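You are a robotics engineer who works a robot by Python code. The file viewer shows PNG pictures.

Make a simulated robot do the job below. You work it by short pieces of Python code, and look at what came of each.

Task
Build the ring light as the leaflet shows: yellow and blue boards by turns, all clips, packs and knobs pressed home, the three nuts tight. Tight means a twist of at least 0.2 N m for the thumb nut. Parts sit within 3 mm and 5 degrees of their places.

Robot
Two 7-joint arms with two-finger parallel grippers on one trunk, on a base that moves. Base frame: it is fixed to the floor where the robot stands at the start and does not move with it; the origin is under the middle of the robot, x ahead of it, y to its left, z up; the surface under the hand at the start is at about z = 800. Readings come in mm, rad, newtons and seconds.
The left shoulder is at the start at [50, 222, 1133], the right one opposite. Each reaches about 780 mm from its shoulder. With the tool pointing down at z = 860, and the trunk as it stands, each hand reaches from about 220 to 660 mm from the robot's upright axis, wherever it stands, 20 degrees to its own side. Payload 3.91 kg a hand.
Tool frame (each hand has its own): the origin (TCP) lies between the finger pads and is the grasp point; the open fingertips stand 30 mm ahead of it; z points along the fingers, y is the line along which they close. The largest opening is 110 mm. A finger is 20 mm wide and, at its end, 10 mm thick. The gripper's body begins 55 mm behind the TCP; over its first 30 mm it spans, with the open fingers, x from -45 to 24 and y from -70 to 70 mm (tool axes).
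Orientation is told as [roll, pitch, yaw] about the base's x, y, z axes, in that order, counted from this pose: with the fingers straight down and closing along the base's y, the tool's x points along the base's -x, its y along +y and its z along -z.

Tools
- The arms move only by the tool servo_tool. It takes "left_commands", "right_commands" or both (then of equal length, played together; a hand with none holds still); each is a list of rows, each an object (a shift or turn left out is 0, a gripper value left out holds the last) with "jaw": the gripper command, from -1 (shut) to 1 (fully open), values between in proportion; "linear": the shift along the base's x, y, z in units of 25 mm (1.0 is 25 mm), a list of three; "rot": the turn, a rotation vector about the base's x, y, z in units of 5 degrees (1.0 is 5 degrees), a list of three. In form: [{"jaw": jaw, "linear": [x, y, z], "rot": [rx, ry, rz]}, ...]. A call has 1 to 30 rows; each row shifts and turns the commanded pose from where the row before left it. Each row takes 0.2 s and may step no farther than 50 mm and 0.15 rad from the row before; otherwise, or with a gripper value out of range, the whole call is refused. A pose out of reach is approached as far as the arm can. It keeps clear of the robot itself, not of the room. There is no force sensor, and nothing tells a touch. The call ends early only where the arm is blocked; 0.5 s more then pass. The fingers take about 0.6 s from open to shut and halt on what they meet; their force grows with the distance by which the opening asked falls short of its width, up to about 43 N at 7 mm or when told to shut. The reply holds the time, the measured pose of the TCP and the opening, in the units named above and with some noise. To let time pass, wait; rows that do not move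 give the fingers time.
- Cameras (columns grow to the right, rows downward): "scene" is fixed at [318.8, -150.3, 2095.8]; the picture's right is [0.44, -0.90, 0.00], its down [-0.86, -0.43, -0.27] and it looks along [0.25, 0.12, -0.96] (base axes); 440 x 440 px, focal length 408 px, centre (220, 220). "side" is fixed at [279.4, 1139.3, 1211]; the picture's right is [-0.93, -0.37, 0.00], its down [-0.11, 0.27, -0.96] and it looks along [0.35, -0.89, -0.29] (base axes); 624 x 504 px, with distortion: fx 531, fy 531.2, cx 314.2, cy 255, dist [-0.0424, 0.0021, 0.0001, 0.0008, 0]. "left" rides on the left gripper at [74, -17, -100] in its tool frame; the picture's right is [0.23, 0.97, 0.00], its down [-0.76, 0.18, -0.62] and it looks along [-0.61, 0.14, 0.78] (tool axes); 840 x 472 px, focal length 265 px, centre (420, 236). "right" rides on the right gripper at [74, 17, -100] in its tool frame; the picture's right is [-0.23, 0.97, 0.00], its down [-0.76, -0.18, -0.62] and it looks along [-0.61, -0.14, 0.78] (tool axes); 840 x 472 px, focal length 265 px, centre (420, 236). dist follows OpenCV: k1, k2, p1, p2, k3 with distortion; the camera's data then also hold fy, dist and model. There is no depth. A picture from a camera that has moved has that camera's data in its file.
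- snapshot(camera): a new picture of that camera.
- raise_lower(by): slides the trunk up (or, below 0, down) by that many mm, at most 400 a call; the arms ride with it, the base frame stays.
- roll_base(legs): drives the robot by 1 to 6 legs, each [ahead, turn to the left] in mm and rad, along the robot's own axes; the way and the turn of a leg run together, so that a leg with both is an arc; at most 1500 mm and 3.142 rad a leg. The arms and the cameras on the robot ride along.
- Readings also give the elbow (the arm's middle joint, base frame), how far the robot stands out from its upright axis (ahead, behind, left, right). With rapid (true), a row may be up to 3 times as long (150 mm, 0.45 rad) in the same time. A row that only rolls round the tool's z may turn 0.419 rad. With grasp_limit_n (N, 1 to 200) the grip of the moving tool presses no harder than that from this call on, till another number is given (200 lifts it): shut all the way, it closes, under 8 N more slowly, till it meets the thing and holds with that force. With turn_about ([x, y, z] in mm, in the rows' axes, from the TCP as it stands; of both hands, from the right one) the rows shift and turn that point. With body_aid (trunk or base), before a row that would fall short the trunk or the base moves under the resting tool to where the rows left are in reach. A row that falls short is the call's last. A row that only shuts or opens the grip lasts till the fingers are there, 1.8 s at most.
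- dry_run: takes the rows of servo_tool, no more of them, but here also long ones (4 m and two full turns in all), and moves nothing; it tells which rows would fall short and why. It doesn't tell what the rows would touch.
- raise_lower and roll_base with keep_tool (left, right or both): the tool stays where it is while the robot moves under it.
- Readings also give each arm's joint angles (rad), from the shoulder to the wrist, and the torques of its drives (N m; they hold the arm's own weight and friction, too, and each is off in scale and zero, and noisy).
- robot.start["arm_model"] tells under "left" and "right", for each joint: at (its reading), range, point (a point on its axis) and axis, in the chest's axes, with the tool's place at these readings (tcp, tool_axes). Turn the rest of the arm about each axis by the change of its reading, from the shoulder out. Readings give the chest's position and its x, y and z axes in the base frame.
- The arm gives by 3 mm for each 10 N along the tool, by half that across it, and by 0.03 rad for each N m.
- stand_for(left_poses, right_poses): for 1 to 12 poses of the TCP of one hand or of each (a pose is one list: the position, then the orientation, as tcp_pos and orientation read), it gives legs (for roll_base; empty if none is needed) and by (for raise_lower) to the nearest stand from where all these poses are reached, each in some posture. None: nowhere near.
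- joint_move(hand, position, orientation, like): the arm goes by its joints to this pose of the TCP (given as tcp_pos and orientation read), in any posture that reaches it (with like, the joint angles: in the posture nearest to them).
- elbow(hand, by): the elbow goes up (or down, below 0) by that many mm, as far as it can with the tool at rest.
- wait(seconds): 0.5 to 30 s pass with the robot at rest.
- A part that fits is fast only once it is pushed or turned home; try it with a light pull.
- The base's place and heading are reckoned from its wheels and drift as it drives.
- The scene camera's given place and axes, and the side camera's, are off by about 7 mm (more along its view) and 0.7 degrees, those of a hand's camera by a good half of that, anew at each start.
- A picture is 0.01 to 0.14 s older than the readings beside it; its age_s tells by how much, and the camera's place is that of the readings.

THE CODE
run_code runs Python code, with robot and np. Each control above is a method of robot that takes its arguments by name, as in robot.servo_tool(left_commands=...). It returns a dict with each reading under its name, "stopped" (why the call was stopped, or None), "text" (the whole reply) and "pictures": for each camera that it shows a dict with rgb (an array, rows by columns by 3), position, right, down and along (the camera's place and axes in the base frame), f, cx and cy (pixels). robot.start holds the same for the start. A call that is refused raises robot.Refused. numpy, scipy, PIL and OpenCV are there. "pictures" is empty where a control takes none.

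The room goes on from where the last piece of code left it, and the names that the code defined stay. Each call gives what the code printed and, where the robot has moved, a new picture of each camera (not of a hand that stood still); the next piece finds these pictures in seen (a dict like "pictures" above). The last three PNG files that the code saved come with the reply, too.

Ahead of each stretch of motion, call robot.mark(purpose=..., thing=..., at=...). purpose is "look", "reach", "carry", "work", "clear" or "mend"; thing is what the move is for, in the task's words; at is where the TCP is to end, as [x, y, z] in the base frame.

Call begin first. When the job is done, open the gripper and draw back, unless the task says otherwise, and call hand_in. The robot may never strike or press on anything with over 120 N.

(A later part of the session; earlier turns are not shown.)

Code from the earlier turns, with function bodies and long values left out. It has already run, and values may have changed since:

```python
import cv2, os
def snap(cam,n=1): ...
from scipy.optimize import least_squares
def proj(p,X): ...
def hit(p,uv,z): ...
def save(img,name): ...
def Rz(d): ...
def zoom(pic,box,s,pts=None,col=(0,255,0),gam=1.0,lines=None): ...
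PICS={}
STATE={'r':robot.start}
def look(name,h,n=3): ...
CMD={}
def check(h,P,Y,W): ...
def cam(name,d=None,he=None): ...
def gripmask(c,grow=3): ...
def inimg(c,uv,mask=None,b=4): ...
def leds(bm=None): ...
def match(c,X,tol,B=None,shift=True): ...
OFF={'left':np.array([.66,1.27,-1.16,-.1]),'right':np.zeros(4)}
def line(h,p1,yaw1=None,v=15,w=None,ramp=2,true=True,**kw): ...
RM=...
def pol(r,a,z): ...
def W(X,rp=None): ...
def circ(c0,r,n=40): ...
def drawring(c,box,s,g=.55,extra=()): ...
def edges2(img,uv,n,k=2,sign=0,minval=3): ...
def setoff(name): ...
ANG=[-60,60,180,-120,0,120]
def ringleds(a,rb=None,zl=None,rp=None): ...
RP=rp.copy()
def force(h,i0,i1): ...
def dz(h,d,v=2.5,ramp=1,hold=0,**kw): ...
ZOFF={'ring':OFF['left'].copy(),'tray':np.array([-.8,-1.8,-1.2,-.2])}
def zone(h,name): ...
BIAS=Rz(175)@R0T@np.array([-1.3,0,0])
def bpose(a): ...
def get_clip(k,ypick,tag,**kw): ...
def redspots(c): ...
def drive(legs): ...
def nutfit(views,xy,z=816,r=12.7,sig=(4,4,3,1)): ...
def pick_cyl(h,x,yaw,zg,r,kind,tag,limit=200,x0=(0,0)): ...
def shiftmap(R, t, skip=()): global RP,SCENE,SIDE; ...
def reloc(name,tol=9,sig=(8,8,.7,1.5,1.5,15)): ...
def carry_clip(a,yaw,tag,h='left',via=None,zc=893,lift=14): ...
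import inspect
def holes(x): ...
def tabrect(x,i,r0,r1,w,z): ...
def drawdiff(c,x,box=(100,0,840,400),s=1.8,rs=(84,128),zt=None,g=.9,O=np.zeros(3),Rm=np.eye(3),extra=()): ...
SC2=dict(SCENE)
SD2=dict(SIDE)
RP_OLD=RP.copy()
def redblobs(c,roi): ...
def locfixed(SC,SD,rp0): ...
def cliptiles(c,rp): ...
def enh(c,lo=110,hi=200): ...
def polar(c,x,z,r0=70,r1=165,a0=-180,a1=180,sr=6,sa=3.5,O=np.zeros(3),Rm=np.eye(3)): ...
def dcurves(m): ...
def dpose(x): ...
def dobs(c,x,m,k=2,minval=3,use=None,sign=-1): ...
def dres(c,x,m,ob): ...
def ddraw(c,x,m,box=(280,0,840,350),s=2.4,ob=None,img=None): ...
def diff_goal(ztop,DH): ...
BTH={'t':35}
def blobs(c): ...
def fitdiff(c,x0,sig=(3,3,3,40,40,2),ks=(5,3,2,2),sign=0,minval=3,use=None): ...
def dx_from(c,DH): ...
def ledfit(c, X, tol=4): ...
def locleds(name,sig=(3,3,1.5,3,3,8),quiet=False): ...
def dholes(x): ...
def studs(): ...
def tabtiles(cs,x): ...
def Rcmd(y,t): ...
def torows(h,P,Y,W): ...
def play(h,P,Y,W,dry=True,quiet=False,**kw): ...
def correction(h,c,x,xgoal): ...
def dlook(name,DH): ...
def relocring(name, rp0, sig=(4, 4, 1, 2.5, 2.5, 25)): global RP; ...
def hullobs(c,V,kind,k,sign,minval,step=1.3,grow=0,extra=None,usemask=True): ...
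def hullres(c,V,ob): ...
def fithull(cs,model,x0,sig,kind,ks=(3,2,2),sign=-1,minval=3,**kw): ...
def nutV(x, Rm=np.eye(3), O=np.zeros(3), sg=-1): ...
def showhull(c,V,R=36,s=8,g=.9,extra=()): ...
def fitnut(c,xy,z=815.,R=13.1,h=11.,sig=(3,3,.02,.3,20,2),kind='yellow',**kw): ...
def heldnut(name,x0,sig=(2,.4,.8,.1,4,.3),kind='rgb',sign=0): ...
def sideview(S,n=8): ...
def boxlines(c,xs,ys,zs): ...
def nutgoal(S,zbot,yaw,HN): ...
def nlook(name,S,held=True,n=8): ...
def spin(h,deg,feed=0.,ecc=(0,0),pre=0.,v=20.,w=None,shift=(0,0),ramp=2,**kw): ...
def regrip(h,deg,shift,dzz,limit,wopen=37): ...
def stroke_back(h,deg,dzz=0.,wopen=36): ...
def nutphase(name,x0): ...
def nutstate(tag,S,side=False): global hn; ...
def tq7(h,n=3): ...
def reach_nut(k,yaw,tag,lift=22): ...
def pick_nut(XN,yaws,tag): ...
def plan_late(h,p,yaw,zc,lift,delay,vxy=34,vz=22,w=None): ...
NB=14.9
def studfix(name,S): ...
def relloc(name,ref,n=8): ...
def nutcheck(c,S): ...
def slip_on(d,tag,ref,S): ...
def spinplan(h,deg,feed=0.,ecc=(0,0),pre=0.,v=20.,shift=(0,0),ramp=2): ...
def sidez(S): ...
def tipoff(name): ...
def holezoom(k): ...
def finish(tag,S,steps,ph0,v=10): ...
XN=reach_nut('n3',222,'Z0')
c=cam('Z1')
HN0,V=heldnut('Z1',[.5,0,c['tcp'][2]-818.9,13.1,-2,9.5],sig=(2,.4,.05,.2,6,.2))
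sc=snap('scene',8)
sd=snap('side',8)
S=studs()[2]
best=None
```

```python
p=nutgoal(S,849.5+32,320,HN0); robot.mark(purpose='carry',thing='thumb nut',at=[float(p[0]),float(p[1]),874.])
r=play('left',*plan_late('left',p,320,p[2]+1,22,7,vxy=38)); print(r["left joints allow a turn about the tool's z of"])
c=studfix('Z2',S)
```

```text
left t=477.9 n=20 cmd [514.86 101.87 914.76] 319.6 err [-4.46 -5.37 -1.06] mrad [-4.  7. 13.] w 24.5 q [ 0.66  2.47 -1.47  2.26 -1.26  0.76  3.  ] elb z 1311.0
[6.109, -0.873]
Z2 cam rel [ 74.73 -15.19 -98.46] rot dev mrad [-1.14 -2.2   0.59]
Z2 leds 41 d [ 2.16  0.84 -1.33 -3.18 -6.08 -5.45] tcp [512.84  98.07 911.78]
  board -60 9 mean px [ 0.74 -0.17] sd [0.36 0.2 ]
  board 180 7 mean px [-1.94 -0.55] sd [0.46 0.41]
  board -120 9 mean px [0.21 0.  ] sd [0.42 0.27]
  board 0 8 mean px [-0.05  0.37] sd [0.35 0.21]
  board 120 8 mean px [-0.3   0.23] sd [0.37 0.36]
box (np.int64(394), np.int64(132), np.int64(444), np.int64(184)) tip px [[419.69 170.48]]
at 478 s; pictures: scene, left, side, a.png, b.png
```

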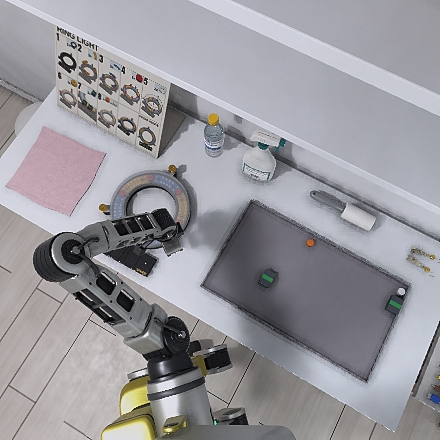

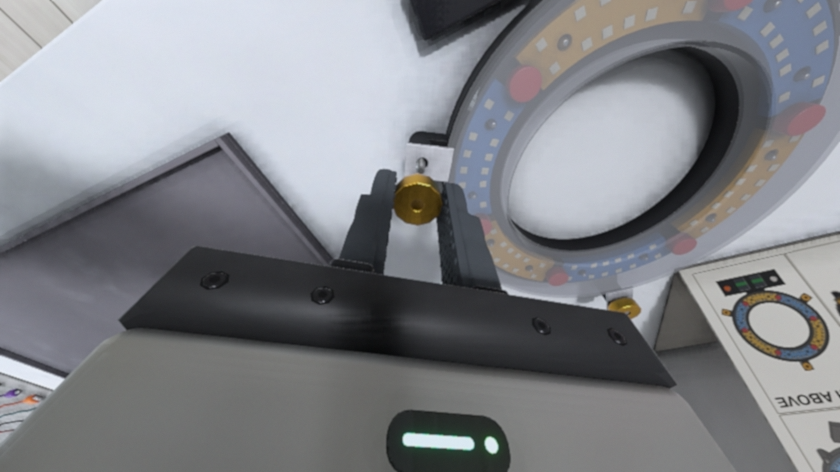

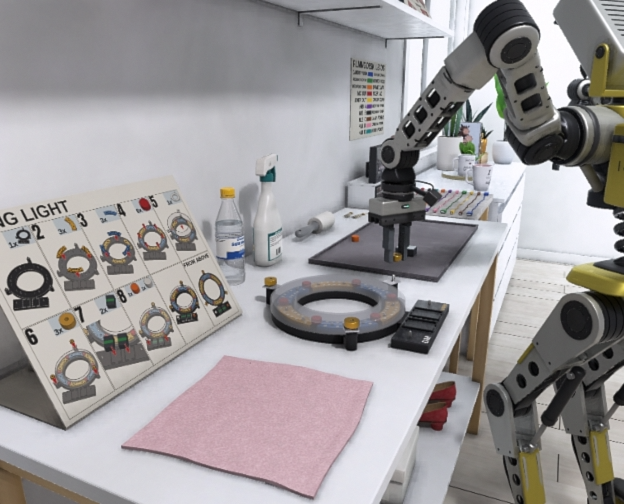

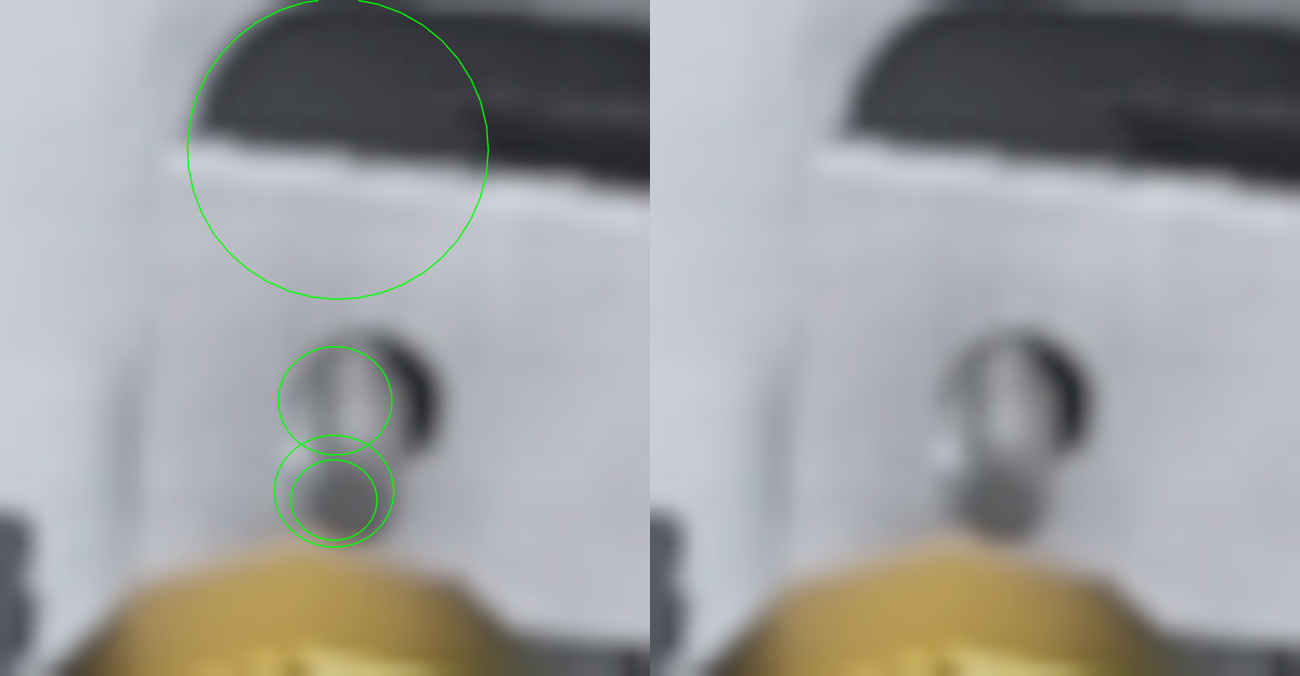

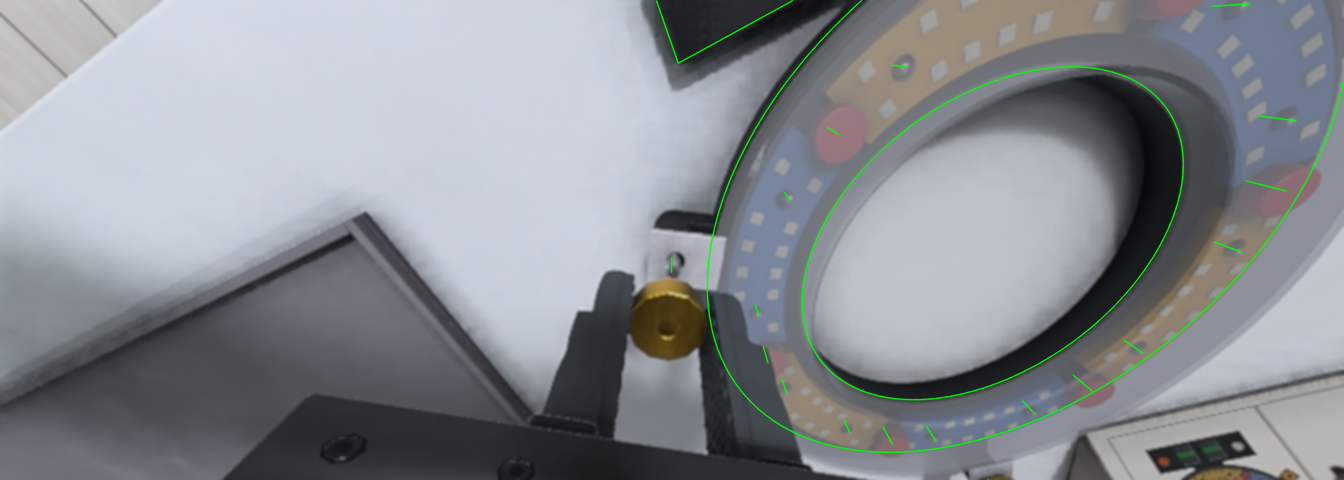

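```python
Sobs=hit(c,np.array([394+348/13,132+505/13]),849.5); print(Sobs-S); S=Sobs
setoff('Z2'); print(OFF['left']); OFF['left'][2]+=.8
line('left',nutgoal(S,849.5+2.5,355,HN0),355,v=9)
c=relloc('Z3','Z2'); nb=nutcheck(c,S); print(STATE['r']["left joints allow a turn about the tool's z of"])
ex=[circ(np.r_[S[:2],800.3],9.2)]; uu=proj(c,S[None])[0].astype(int); save(zoom(c,(uu[0]-45,uu[1]-60,uu[0]+45,uu[1]+40),7,gam=.7,lines=[proj(c,l) for l in ex]),'b.png')
```

```text
[0.53 0.52 0.01]
[-2.02 -3.8  -2.98  0.42]
left t=479.8 n=7 cmd [517.44 102.57 886.44] 354.6 err [-4.04 -3.67 -2.44] mrad [-3.  7.  8.] w 24.5 q [-0.01  2.44 -1.35  2.23 -0.54  0.26  3.03] elb z 1348.4
Z3 cam rel [ 72.74 -16.92 -99.83] rot dev mrad [ 0.31 -0.72  0.78]
Z3 leds 26 d [ 0.81 -0.11  0.85 -0.88 -0.42 -4.01] tcp [514.73  98.76 884.79]
  board -60 2 mean px [2.05 0.27] sd [0.46 0.36]
  board 180 12 mean px [ 0.07 -0.11] sd [0.17 0.14]
  board -120 3 mean px [2.49 1.05] sd [0.16 0.22]
  board 120 9 mean px [-0.13  0.09] sd [0.11 0.09]
nut bottom vs stud tip [-0.91 -0.15  3.03]
[6.283, -1.396]
at 480 s; pictures: scene, left, side, a.png, b.png
```

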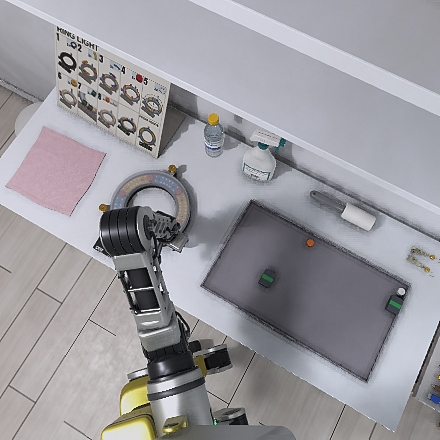

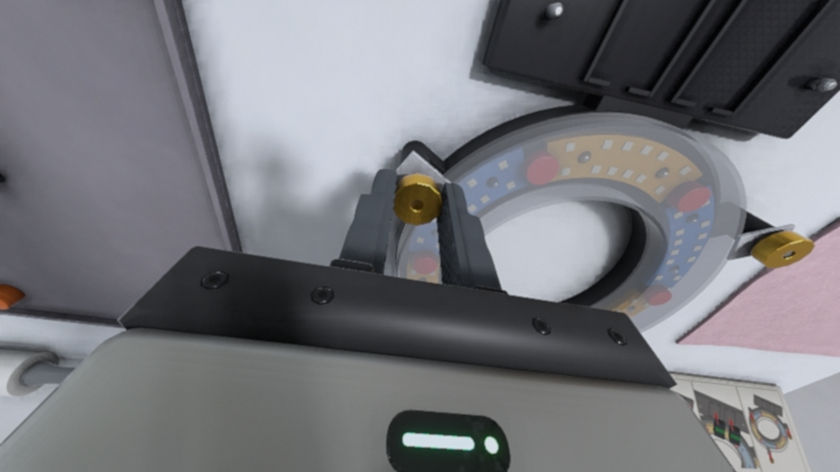

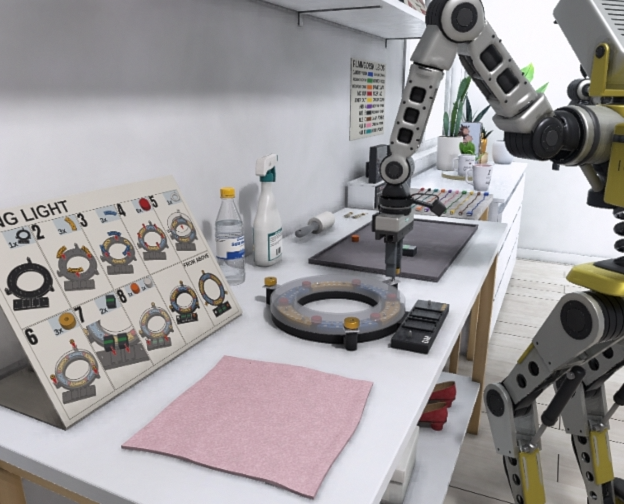

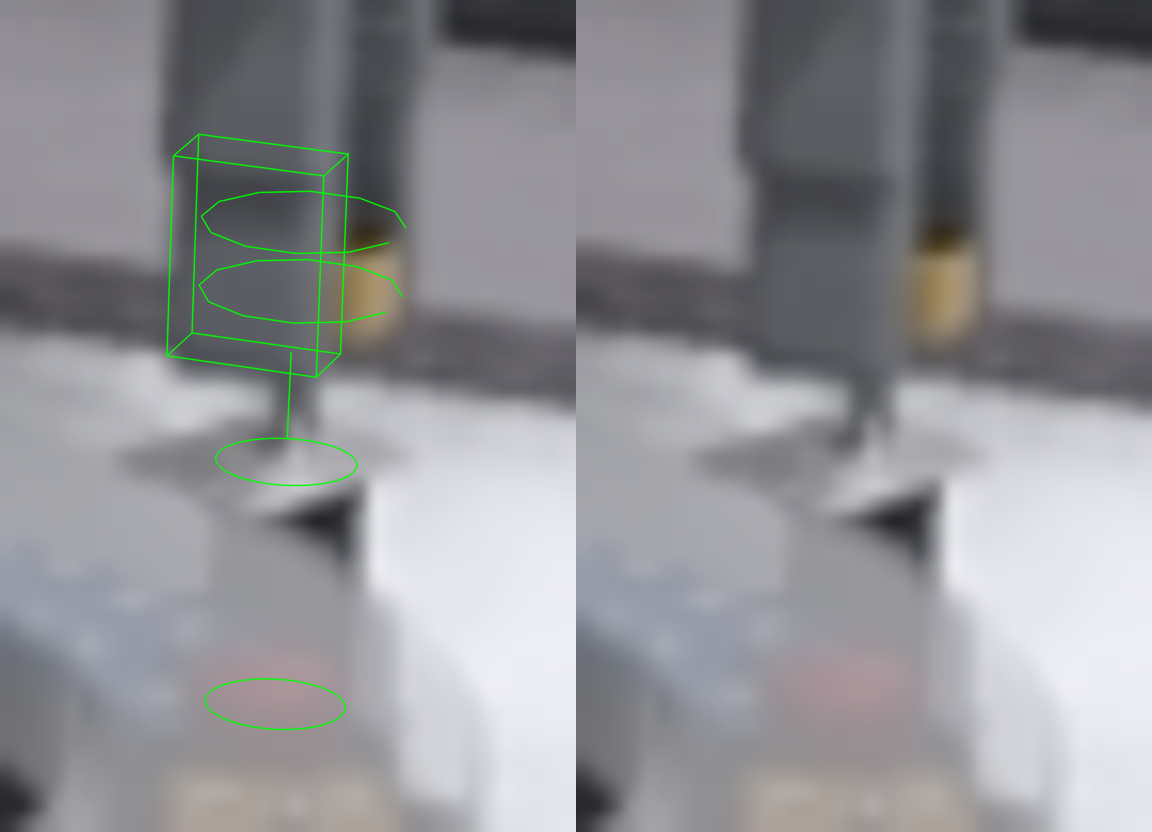

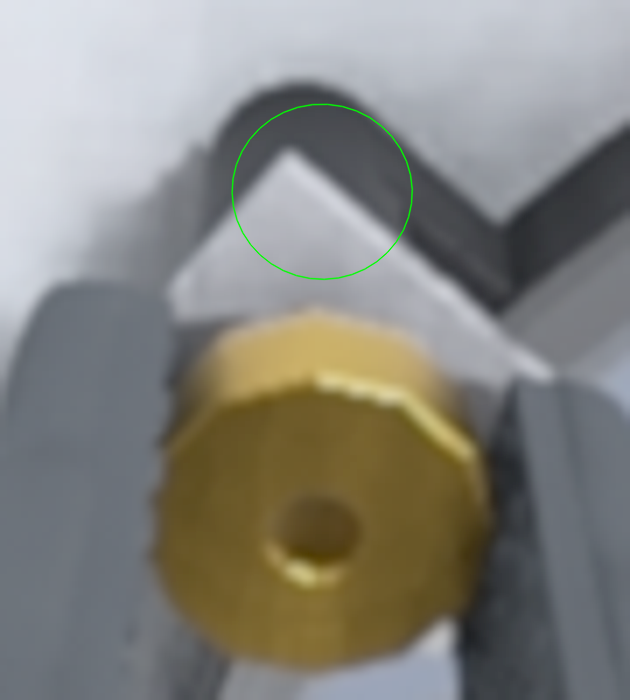

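```python
BM=dict(ri=82.,ro=130.,zt=800.3,px0=RM['px0'],px1=RM['px1'],pw=RM['pw'],pz=RM['pz'],rp=9.2)
def bcurves(m):
    out=[]; A=np.arange(0,360,2.); a=np.radians(A); U=np.stack([np.cos(a),np.sin(a),0*a],1)
    k=(np.abs((A+60)%120-60)>7)&(np.abs(A-180)>22)
    out+=[(m['ri']*U+[0,0,m['zt']],-U,'ib'),((m['ro']*U+[0,0,m['zt']])[k],U[k],'ob')]
    for z,tg in ((m['pz'],'t'),(m['zt'],'b')):
        u=np.r_[np.linspace(-.95,-.55,14),np.linspace(.55,.95,14)]
        for kx,sg in (('px0',1),('px1',-1)): out.append((np.stack([0*u+m[kx],u*m['pw'],0*u+z],1),np.tile([sg,0.,0],(len(u),1)),'p'+tg))
        u=np.linspace(.08,.92,16)
        for sg in (-1,1): out.append((np.stack([m['px0']+u*(m['px1']-m['px0']),0*u+sg*m['pw'],0*u+z],1),np.tile([0,sg,0.],(len(u),1)),'p'+tg))
    for s_ in (0,120,240):
        a=np.radians(s_+np.arange(-90,91,12.)); U=np.stack([np.cos(a),np.sin(a),0*a],1); out.append((pol(RM['rs'],s_,m['zt'])+m['rp']*U,U,'sb'))
    return np.vstack([o[0] for o in out]),np.vstack([o[1] for o in out]),np.concatenate([[o[2]]*len(o[0]) for o in out])
def bobs(c,m,k=3,minval=7,extra=None):
    X,N,tag=bcurves(m); Xw=W(X); Nw=N@Rz(RP[2]).T; v=c['position']-Xw; v/=np.linalg.norm(v,axis=1)[:,None]; fac=(v*Nw).sum(1)
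    ok=(-v@c['along']>.25); uv=proj(c,Xw); T=np.cross([0,0,1.],Nw); t=proj(c,Xw+.1*T)-uv; t/=np.linalg.norm(t,axis=1)[:,None]+1e-12; n=np.stack([t[:,1],-t[:,0]],1)
    n*=np.sign(((proj(c,Xw+.1*Nw)-uv)*n).sum(1))[:,None]; mask=gripmask(c,3) if extra is None else gripmask(c,3)|extra
    ok&=inimg(c,uv,mask,5); top=tag=='pt'; ok&=np.where(top,fac<-.04,fac>.1)
    i=np.where(ok)[0]; g=c['rgb'].astype(float).mean(2); o,e,b=edges2(g,uv[i],n[i],k,1,minval)
    q=np.clip((e-n[i]*2).astype(int),0,[839,471]); o&=g[q[:,1],q[:,0]]<85
    return i[o],e[o],n[i][o],tag[i][o]
def bres(c,m,ob): return ((proj(c,W(bcurves(m)[0][ob[0]]))-ob[1])*ob[2]).sum(1)
def locbase(name,sig=(2.5,2.5,1,2.5,2.5,6),ks=(4,3,2),wled=0.,quiet=False,extra=None):
    pic=PICS[name]; d=pic.get('d',np.zeros(6)).copy(); X=np.vstack([ringleds(a) for a in ANG])
    for k in ks:
        c=cam(name,d); ob=bobs(c,BM,k,extra=extra); i,uv=ledfit(c,X) if wled else ([],None)
        def f(d):
            c=cam(name,d); r=[np.repeat(d/sig,16)/4,(bres(c,BM,ob)-BIAS)/.5]
            if len(i): r.append(((proj(c,X[i])-uv)*wled).ravel())
            return np.concatenate(r)
        s=least_squares(f,d,loss='cauchy'); d=s.x
    pic['d']=d; c=cam(name); r=bres(c,BM,ob); pic['ob']=ob
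    if not quiet: print(name,'d',d,'sd',np.sqrt(np.diag(np.linalg.inv(s.jac.T@s.jac)))[:3],'tcp',c['tcp'],{str(t):(int((ob[3]==t).sum()),round(float(np.median(r[ob[3]==t])),2),round(float(np.std(r[ob[3]==t])),2)) for t in set(ob[3])})
    return c
BIAS=0.
def bdraw(name,box=(300,0,840,330),s=2.4):
    c=cam(name); ob=PICS[name]['ob']; im=zoom(c,box,s,gam=.8); uv=proj(c,W(bcurves(BM)[0][ob[0]]))
    for U_,col in ((uv,(0,255,0)),(ob[1],(255,0,0))):
        for u in U_: cv2.circle(im,tuple(np.round(((u-box[:2])*s-.5)*16).astype(int)),20,col,-1,cv2.LINE_AA,4)
    return im
c2=locbase('Z2'); S2=hit(c2,np.array([394+348/13,132+505/13]),849.5); print('stud by Z2',S2-studs()[2])
c=locbase('Z3'); print(c['tcp']+c['R']@[HN0[0],HN0[1],HN0[2]+NB]-S2); save(bdraw('Z2'),'a.png'); save(bdraw('Z3'),'b.png')
```

```text
Traceback (most recent call last):
  File "code149", line 42, in <module>
    c2=locbase('Z2'); S2=hit(c2,np.array([394+348/13,132+505/13]),849.5); print('stud by Z2',S2-studs()[2])
  File "code149", line 25, in locbase
    pic=PICS[name]; d=pic.get('d',np.zeros(6)).copy(); X=np.vstack([ringleds(a) for a in ANG])
                                                                    ~~~~~~~~^^^
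  File "code37", line 8, in ringleds
    return W(place(leds(),p[0]+rb[0],p[1]+rb[1],ZL if zl is None else zl,a+rb[2]),rp)
                   ~~~~^^
  File "code16", line 38, in leds
    for r in (bm[0]-bm[1],bm[0]+bm[1]):
              ~~^^^
KeyError: 0
at 480 s; pictures: none, as the robot has not moved
```

```python
import linecache,re
BASEM=BM
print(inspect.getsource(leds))
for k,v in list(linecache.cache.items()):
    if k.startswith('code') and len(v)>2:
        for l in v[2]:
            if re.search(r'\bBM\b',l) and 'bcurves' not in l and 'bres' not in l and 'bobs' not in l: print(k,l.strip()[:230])
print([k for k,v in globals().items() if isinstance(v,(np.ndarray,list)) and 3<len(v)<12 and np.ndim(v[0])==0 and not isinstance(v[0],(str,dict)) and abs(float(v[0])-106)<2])
```

```text
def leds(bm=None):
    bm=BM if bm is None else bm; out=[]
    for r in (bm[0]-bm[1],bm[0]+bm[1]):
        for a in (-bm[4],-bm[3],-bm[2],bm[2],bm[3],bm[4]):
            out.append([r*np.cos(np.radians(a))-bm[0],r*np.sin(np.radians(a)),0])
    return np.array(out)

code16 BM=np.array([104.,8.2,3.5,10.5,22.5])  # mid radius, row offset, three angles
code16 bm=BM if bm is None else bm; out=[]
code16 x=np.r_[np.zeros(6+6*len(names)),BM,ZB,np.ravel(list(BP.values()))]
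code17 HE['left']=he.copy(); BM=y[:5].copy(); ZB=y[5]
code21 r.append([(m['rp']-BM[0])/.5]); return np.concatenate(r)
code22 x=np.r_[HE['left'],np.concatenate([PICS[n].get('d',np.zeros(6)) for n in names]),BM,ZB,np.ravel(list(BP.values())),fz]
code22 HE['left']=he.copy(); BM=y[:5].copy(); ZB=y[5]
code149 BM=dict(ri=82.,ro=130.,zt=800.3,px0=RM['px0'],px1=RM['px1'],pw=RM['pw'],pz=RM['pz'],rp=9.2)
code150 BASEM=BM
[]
at 480 s; pictures: none, as the robot has not moved
```

```python
BM=np.array([106.,8.,3.5,10.5,22.5]); BTH['t']=35
names=[k for k in ('M2','M3','L2','L3','K2','K3','G2','G3','X0','W0','V0','T0','S0','R0','Q0') if k in PICS and 'd' in PICS[k]]; print(names)
Bs={k:blobs(cam(k)) for k in names}
def Xall(bm):
    global BM; BM=bm; return np.vstack([ringleds(a,rp=RP_OLD) for a in ANG])
bm=BM.copy()
for tol in (4,2.5,1.5):
    X=Xall(bm); ob=[]
    for k in names:
        c=cam(k); fr=np.where((X-c['position'])@c['along']>30)[0]; i,uv=match(c,X[fr],tol,Bs[k],False)
        if len(i): ob.append((c,fr[i],uv))
    f=lambda b: np.concatenate([(proj(c,Xall(b)[i])-uv).ravel() for c,i,uv in ob]); s=least_squares(f,bm,loss='cauchy',f_scale=.4); bm=s.x; print(bm,len(s.fun)//2,np.median(np.abs(s.fun)))
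BM=bm.copy(); BTH['t']=10
src=inspect.getsource(locbase).replace('BM','BASEM')+inspect.getsource(bdraw).replace('BM','BASEM'); exec(src)
c2=locbase('Z2'); S2=hit(c2,np.array([394+348/13,132+505/13]),849.5); print('stud by Z2',S2-studs()[2])
c=locbase('Z3'); print(c['tcp']+c['R']@[HN0[0],HN0[1],HN0[2]+NB]-S2); save(bdraw('Z2'),'a.png'); save(bdraw('Z3'),'b.png')
```

```text
['M2', 'M3', 'L2', 'L3', 'K2', 'K3', 'G2', 'G3', 'X0', 'W0', 'V0', 'T0', 'S0', 'R0', 'Q0']
[105.8    8.02   3.22   9.55  20.57] 248 0.09587968804164859
[105.66   8.02   3.22   9.55  20.6 ] 391 0.10556203147112342
[105.67   8.02   3.22   9.55  20.6 ] 374 0.099517032821268
Z2 d [ 2.47 -0.02  0.79  0.7   0.49  1.41] sd [0.23 0.33 0.45] tcp [513.14  97.2  913.9 ] {'ob': (15, -0.0, 0.11), 'ib': (84, 0.01, 0.11), 'sb': (6, -0.03, 0.08)}
stud by Z2 [ 1.28 -0.52  0.01]
Z3 d [ 1.83  2.12  0.25 -0.12 -5.93  6.94] sd [0.29 0.3  0.51] tcp [515.75 100.99 884.18] {'pt': (7, -0.19, 0.11), 'ob': (16, -0.02, 0.29), 'sb': (9, 0.04, 0.3), 'pb': (7, -1.94, 0.1), 'ib': (38, -0.07, 0.14)}
[-0.45  3.13  2.42]
at 480 s; pictures: a.png, b.png
```

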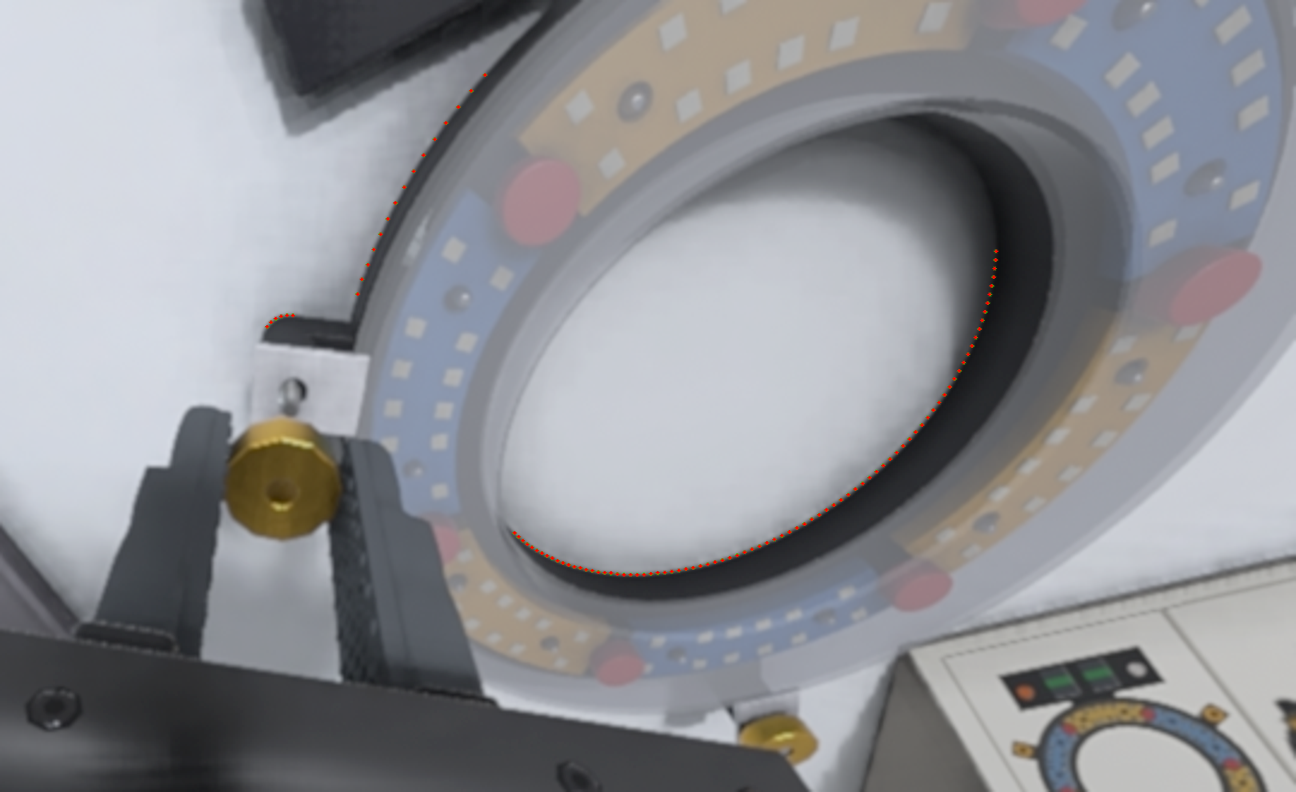

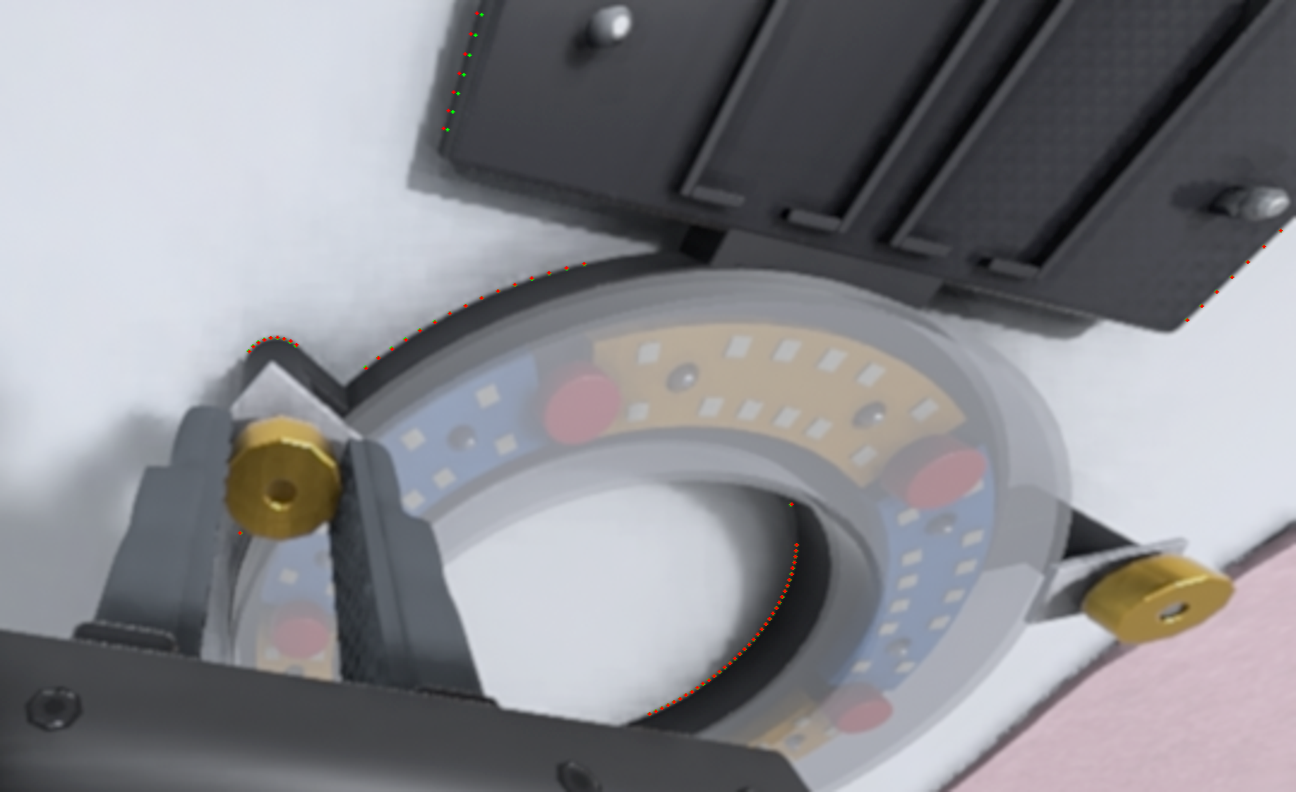

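```python
def tabfit(c,i,a0,xy0,z=837.4):
    # position of the tab (its nominal hole centre) from its visible edges
    R=Rz(a0); u=np.linspace(-14,10,20); v=np.linspace(-10.5,10.5,16)
    X=np.vstack([np.stack([u,0*u+s*12.05,0*u],1) for s in (-1,1)]+[np.stack([0*v+12.05,v,0*v],1)])@R.T; N=np.vstack([np.tile([0,s,0.],(20,1)) for s in (-1,1)]+[np.tile([1.,0,0],(16,1))])@R.T
    x=np.array(xy0,float); nm=np.zeros(c['rgb'].shape[:2],np.uint8); cv2.fillConvexPoly(nm,cv2.convexHull(np.round(proj(c,nutV(HN0,c['R'],c['tcp'],sg=1))).astype(np.int32)),1)
    for k in (4,3,2):
        Xw=X+np.r_[x,z]; uv=proj(c,Xw); T=np.cross([0,0,1.],N); t=proj(c,Xw+.1*T)-uv; t/=np.linalg.norm(t,axis=1)[:,None]; n=np.stack([t[:,1],-t[:,0]],1); n*=np.sign(((proj(c,Xw+.1*N)-uv)*n).sum(1))[:,None]
        ok,e,b=edges2(c['rgb'].astype(float).mean(2),uv,n,k,0,1.5); ok&=inimg(c,uv,gripmask(c,2)|(cv2.dilate(nm,np.ones((7,7),np.uint8))>0),3)
        s=least_squares(lambda x: ((proj(c,X[ok]+np.r_[x,z])-e[ok])*n[ok]).sum(1)/.4,x,loss='cauchy'); x=s.x
    uu=proj(c,np.r_[x,z][None])[0].astype(int); box=np.array((uu[0]-35,uu[1]-35,uu[0]+35,uu[1]+25)); im=zoom(c,box,9,gam=1.2,lines=[proj(c,np.r_[x,z]+np.array([[-18,-12,0],[12,-12,0],[12,12,0],[-18,12,0]])@R.T)])
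    for q in e[ok]: cv2.circle(im,tuple(np.round((q-box[:2])*9).astype(int)),2,(255,0,0),-1)
    return x,im
a0=RP[2]-120+.3
t2,i2=tabfit(c2,2,a0,S2[:2]); t3,i3=tabfit(c,2,a0,S2[:2]); save(np.hstack([i2,i3]),'a.png')
S3=S2+np.r_[t3-t2,0]; nb=c['tcp']+c['R']@[HN0[0],HN0[1],HN0[2]+NB]; print(t2-S2[:2],t3-S2[:2],'nut vs stud',nb-S3)
```

```text
[-1.36  0.25] [-0.94  1.85] nut vs stud [-0.87  1.53  2.42]
at 480 s; pictures: a.png
```

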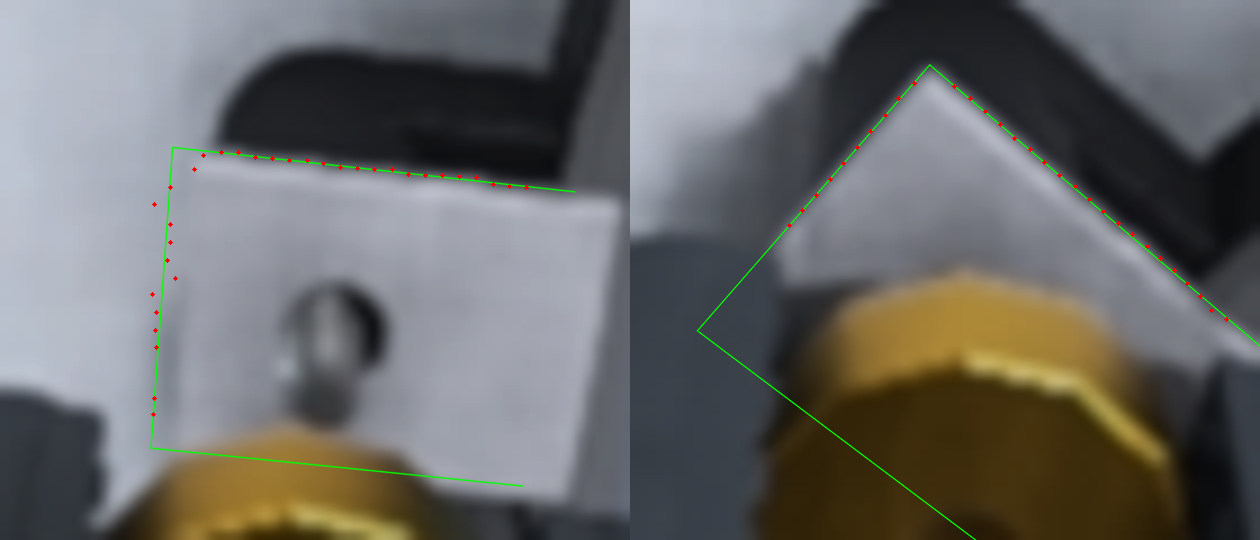

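```python
t2=hit(c2,np.array([394+366/13,132+401/13]),837.4)[:2]; t3,i3=tabfit(c,2,a0,S2[:2],z=834.4)
S3=S2+np.r_[t3-t2,0]; print(t2-S2[:2],t3-S2[:2],'nut vs stud',nb-S3)
```

```text
[0.03 1.04] [0.18 1.94] nut vs stud [-0.59  2.23  2.42]
at 480 s; pictures: none, as the robot has not moved
```

```python
robot.mark(purpose='work',thing='thumb nut',at=[float(S3[0]),float(S3[1]),870.])
z0=c['tcp'][2]; p0=CMD['left']['p']; u_=np.array([.6,1,1,1,1]); zz=np.array([.1,.6,2.,4.3,6.5])
play('left',p0+np.outer(u_,[.55,-2.,0])-np.outer(zz,[0,0,1]),np.full(5,CMD['left']['yaw']),np.zeros(5)); F=force('left',-2,-1)
look('Z4','left',6); PICS['Z4']['d']=PICS['Z3']['d'].copy(); c=locbase('Z4'); t4,_=tabfit(c,2,a0,t3,z=834.4); S4=S3+np.r_[t4-t3,0]
nb=c['tcp']+c['R']@[HN0[0],HN0[1],HN0[2]+NB]; went=z0-c['tcp'][2]; print('went %.1f'%went,F,nb-S4)
assert went>5.2
dz('left',-(c['tcp'][2]-872.7+1.3),v=2.5); print(force('left',-2,-1)); look('Z5','left',6); PICS['Z5']['d']=PICS['Z4']['d'].copy(); c=locbase('Z5'); S=S4; nb=nutcheck(c,S)
for d in (-360,-370,-375,-385): print(d,check('left',*spinplan('left',d))[:150])
```

```text
left t=481.1 n=5 cmd [517.99 100.57 879.94] 354.6 err [-2.99 -4.07  2.16] mrad [-2.  5.  9.] w 24.5 q [-0.08  2.45 -1.32  2.23 -0.37  0.24  2.88] elb z 1348.5
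Z4 cam rel [ 72.82 -15.87 -99.91] rot dev mrad [-0.45  0.5   2.78]
Z4 d [ 0.82  1.23 -0.43 -1.38 -7.91  4.99] sd [0.28 0.2  0.57] tcp [516.32  98.11 881.62] {'pt': (5, -0.37, 0.11), 'ob': (18, 0.18, 0.49), 'sb': (9, -0.4, 0.89), 'pb': (6, -0.28, 0.07), 'ib': (40, -0.04, 0.19)}
went 2.6 [  0.95  -0.19 -14.14  -0.    -0.02  -0.04] [ 0.84 -1.36 -0.14]
Traceback (most recent call last):
  File "code154", line 7, in <module>
    assert went>5.2
           ^^^^^^^^
AssertionError
at 481 s; pictures: scene, left, side
```

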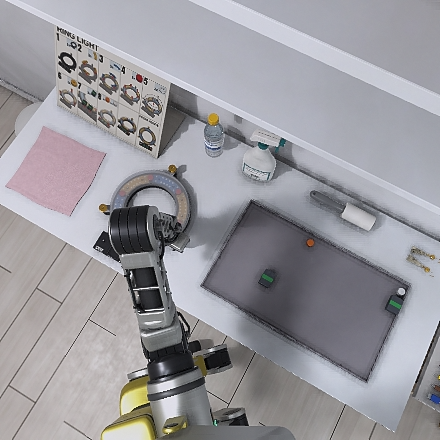

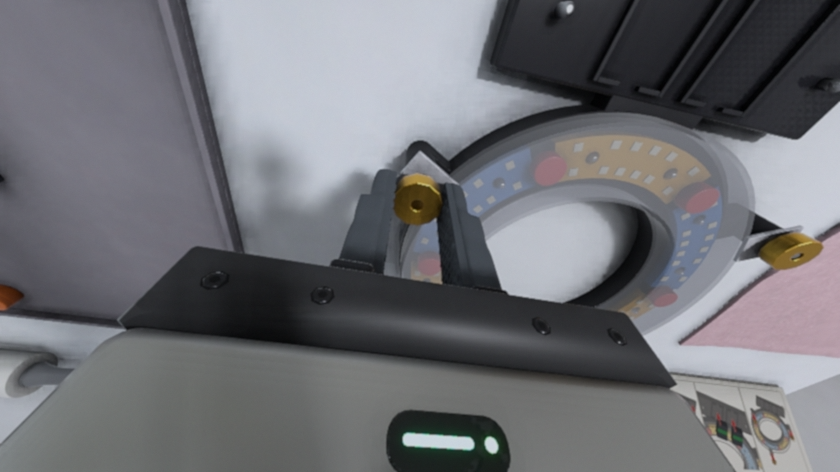

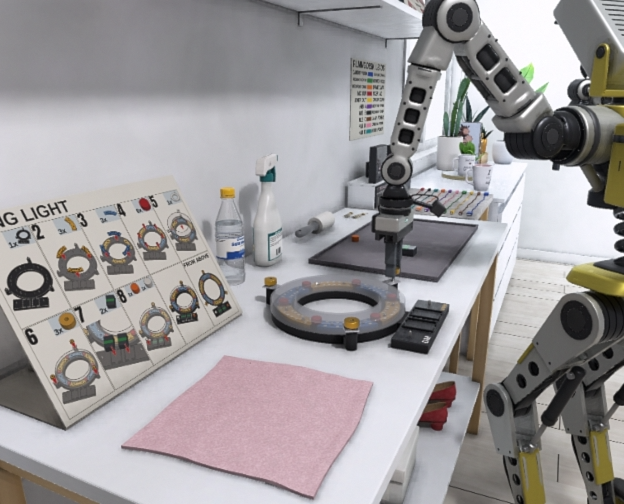

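```python
robot.mark(purpose='mend',thing='thumb nut',at=[float(S4[0]),float(S4[1]),878.])
z0=c['tcp'][2]; p0=CMD['left']['p']; u_=np.array([0,.5,1,1,1]); zz=np.array([-3.2,-3.6,-3.4,-2,0.])
play('left',p0+np.outer(u_,[-.6,1.05,0])-np.outer(zz,[0,0,1]),np.full(5,CMD['left']['yaw']),np.zeros(5),dry=False); F=force('left',-2,-1)
look('Z5','left',6); PICS['Z5']['d']=PICS['Z4']['d'].copy(); c=locbase('Z5'); t4,_=tabfit(c,2,a0,t3,z=834.4); S4=S3+np.r_[t4-t3,0]
nb=c['tcp']+c['R']@[HN0[0],HN0[1],HN0[2]+NB]; went=z0-c['tcp'][2]; print('went %.1f'%went,F,nb-S4)
```

```text
left t=482.3 n=5 cmd [517.39 101.62 879.94] 354.6 err [-2.49 -4.62  2.06] mrad [-2.  5.  9.] w 24.5 q [-0.13  2.45 -1.31  2.23 -0.18  0.23  2.71] elb z 1347.4
Z5 cam rel [ 73.02 -15.89 -99.9 ] rot dev mrad [ 0.12 -0.36  2.49]
Z5 d [ 0.85  1.23 -0.94 -1.79 -9.54  4.25] sd [0.28 0.19 0.59] tcp [516.19  98.6  881.02] {'pt': (5, -0.33, 0.08), 'ob': (17, 0.1, 0.54), 'sb': (9, -0.51, 1.03), 'pb': (6, -0.32, 0.11), 'ib': (40, -0.06, 0.15)}
went 0.6 [-0.37  1.21  2.69 -0.05  0.04  0.11] [ 0.87 -0.93 -0.74]
at 482 s; pictures: scene, side
```

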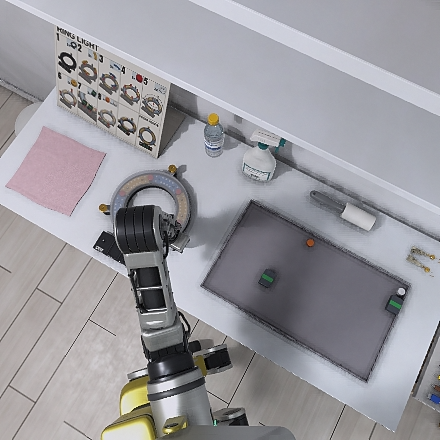

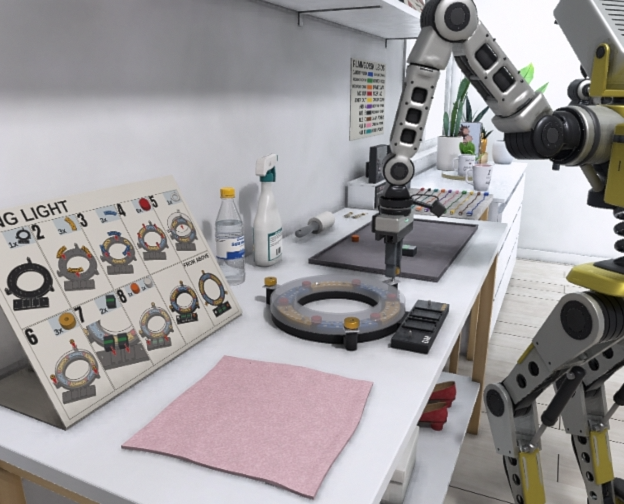

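```python
S=S4; nb=nutcheck(c,S)
_,im=tabfit(c,2,a0,t3,z=834.4); uu=proj(c,S[None])[0].astype(int)
ax=np.array([c['tcp']+c['R']@[HN0[0],HN0[1],z] for z in (17,80)])
save(np.hstack([zoom(cam(k),(385,130,455,230),7,gam=.7,lines=[proj(cam(k),np.array([cam(k)['tcp']+cam(k)['R']@[HN0[0],HN0[1],z] for z in (17,cam(k)['tcp'][2]-800.3)])),proj(cam(k),circ(cam(k)['tcp']+cam(k)['R']@[HN0[0],HN0[1],cam(k)['tcp'][2]-800.3],10))]) for k in ('Z3','Z4','Z5')]),'b.png')
```

```text
nut bottom vs stud tip [ 0.87 -0.93 -0.74]
at 482 s; pictures: a.png, b.png
```

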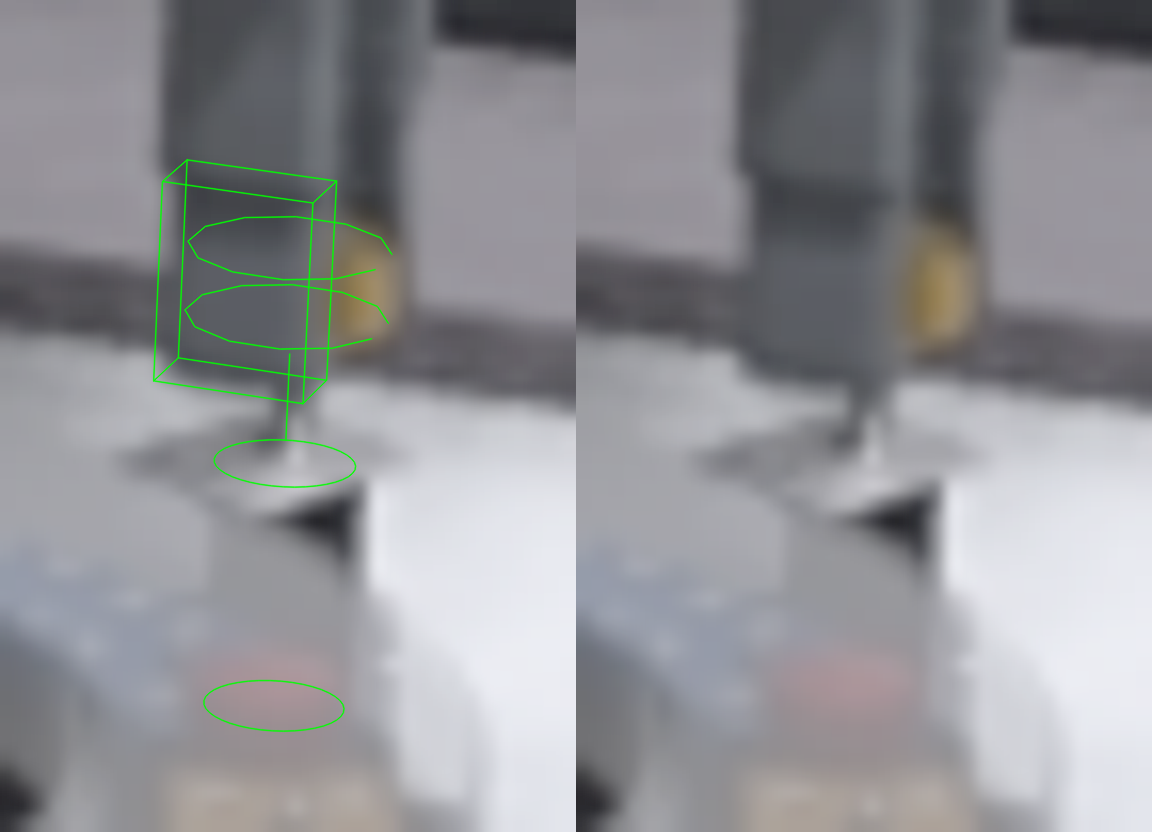

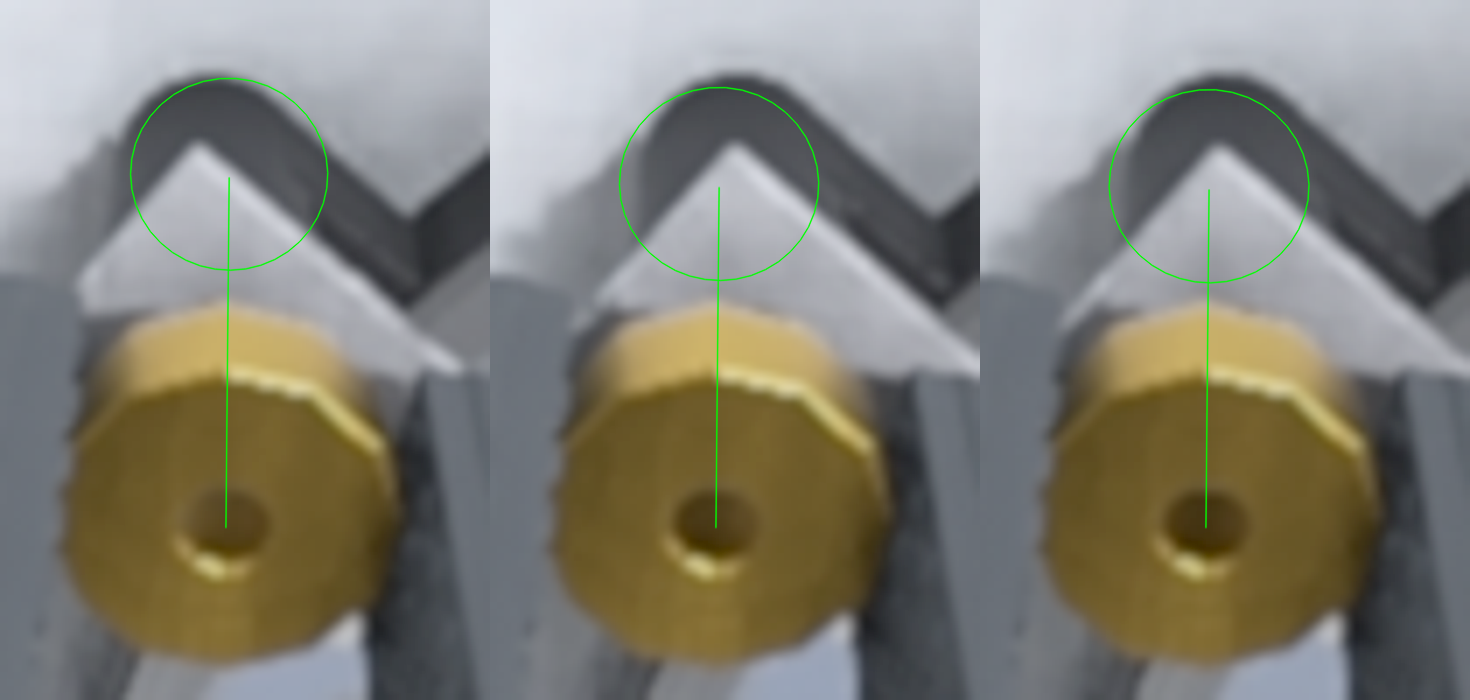

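```python
z0=c['tcp'][2]; p0=CMD['left']['p']; u_=np.array([0,.6,1,1,1,1]); zz=np.array([-3.8,-4.8,-4.8,-3.8,-2,0.])
play('left',p0+np.outer(u_,[-.7,1.05,0])-np.outer(zz,[0,0,1]),np.full(6,CMD['left']['yaw']),np.zeros(6),dry=False); F=force('left',-2,-1)
look('Z6','left',6); PICS['Z6']['d']=PICS['Z5']['d'].copy(); c=locbase('Z6'); t4,_=tabfit(c,2,a0,t3,z=834.4); S4=S3+np.r_[t4-t3,0]
nb=c['tcp']+c['R']@[HN0[0],HN0[1],HN0[2]+NB]; went=z0-c['tcp'][2]; print('went %.1f'%went,F,nb-S4)
def axisview(k):
    c=cam(k); q=lambda z: c['tcp']+c['R']@[HN0[0],HN0[1],z]; zz=c['tcp'][2]-800.3
    return zoom(c,(385,130,455,230),7,gam=.7,lines=[proj(c,np.array([q(17),q(zz)])),proj(c,circ(q(zz),9.6))])
save(axisview('Z6'),'b.png')
```

```text
left t=483.8 n=6 cmd [516.69 102.67 879.94] 354.6 err [-2.39 -4.37 -1.94] mrad [-3.  8.  8.] w 24.5 q [-0.13  2.44 -1.32  2.23 -0.18  0.21  2.71] elb z 1347.1
Z6 cam rel [ 74.42 -17.16 -99.94] rot dev mrad [-0.65 -2.8   0.88]
Z6 d [ 0.63  0.81  0.41  0.43 -0.11  0.65] sd [0.24 0.21 0.56] tcp [514.81  99.05 878.43] {'sb': (9, -0.92, 0.54), 'ob': (17, 0.19, 0.42), 'ib': (37, 0.0, 0.12), 'pb': (7, -0.13, 0.08)}
went 2.6 [-0.45  0.11  7.34  0.02  0.01 -0.1 ] [-1.17  0.16 -3.33]
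at 484 s; pictures: scene, left, side, b.png
```

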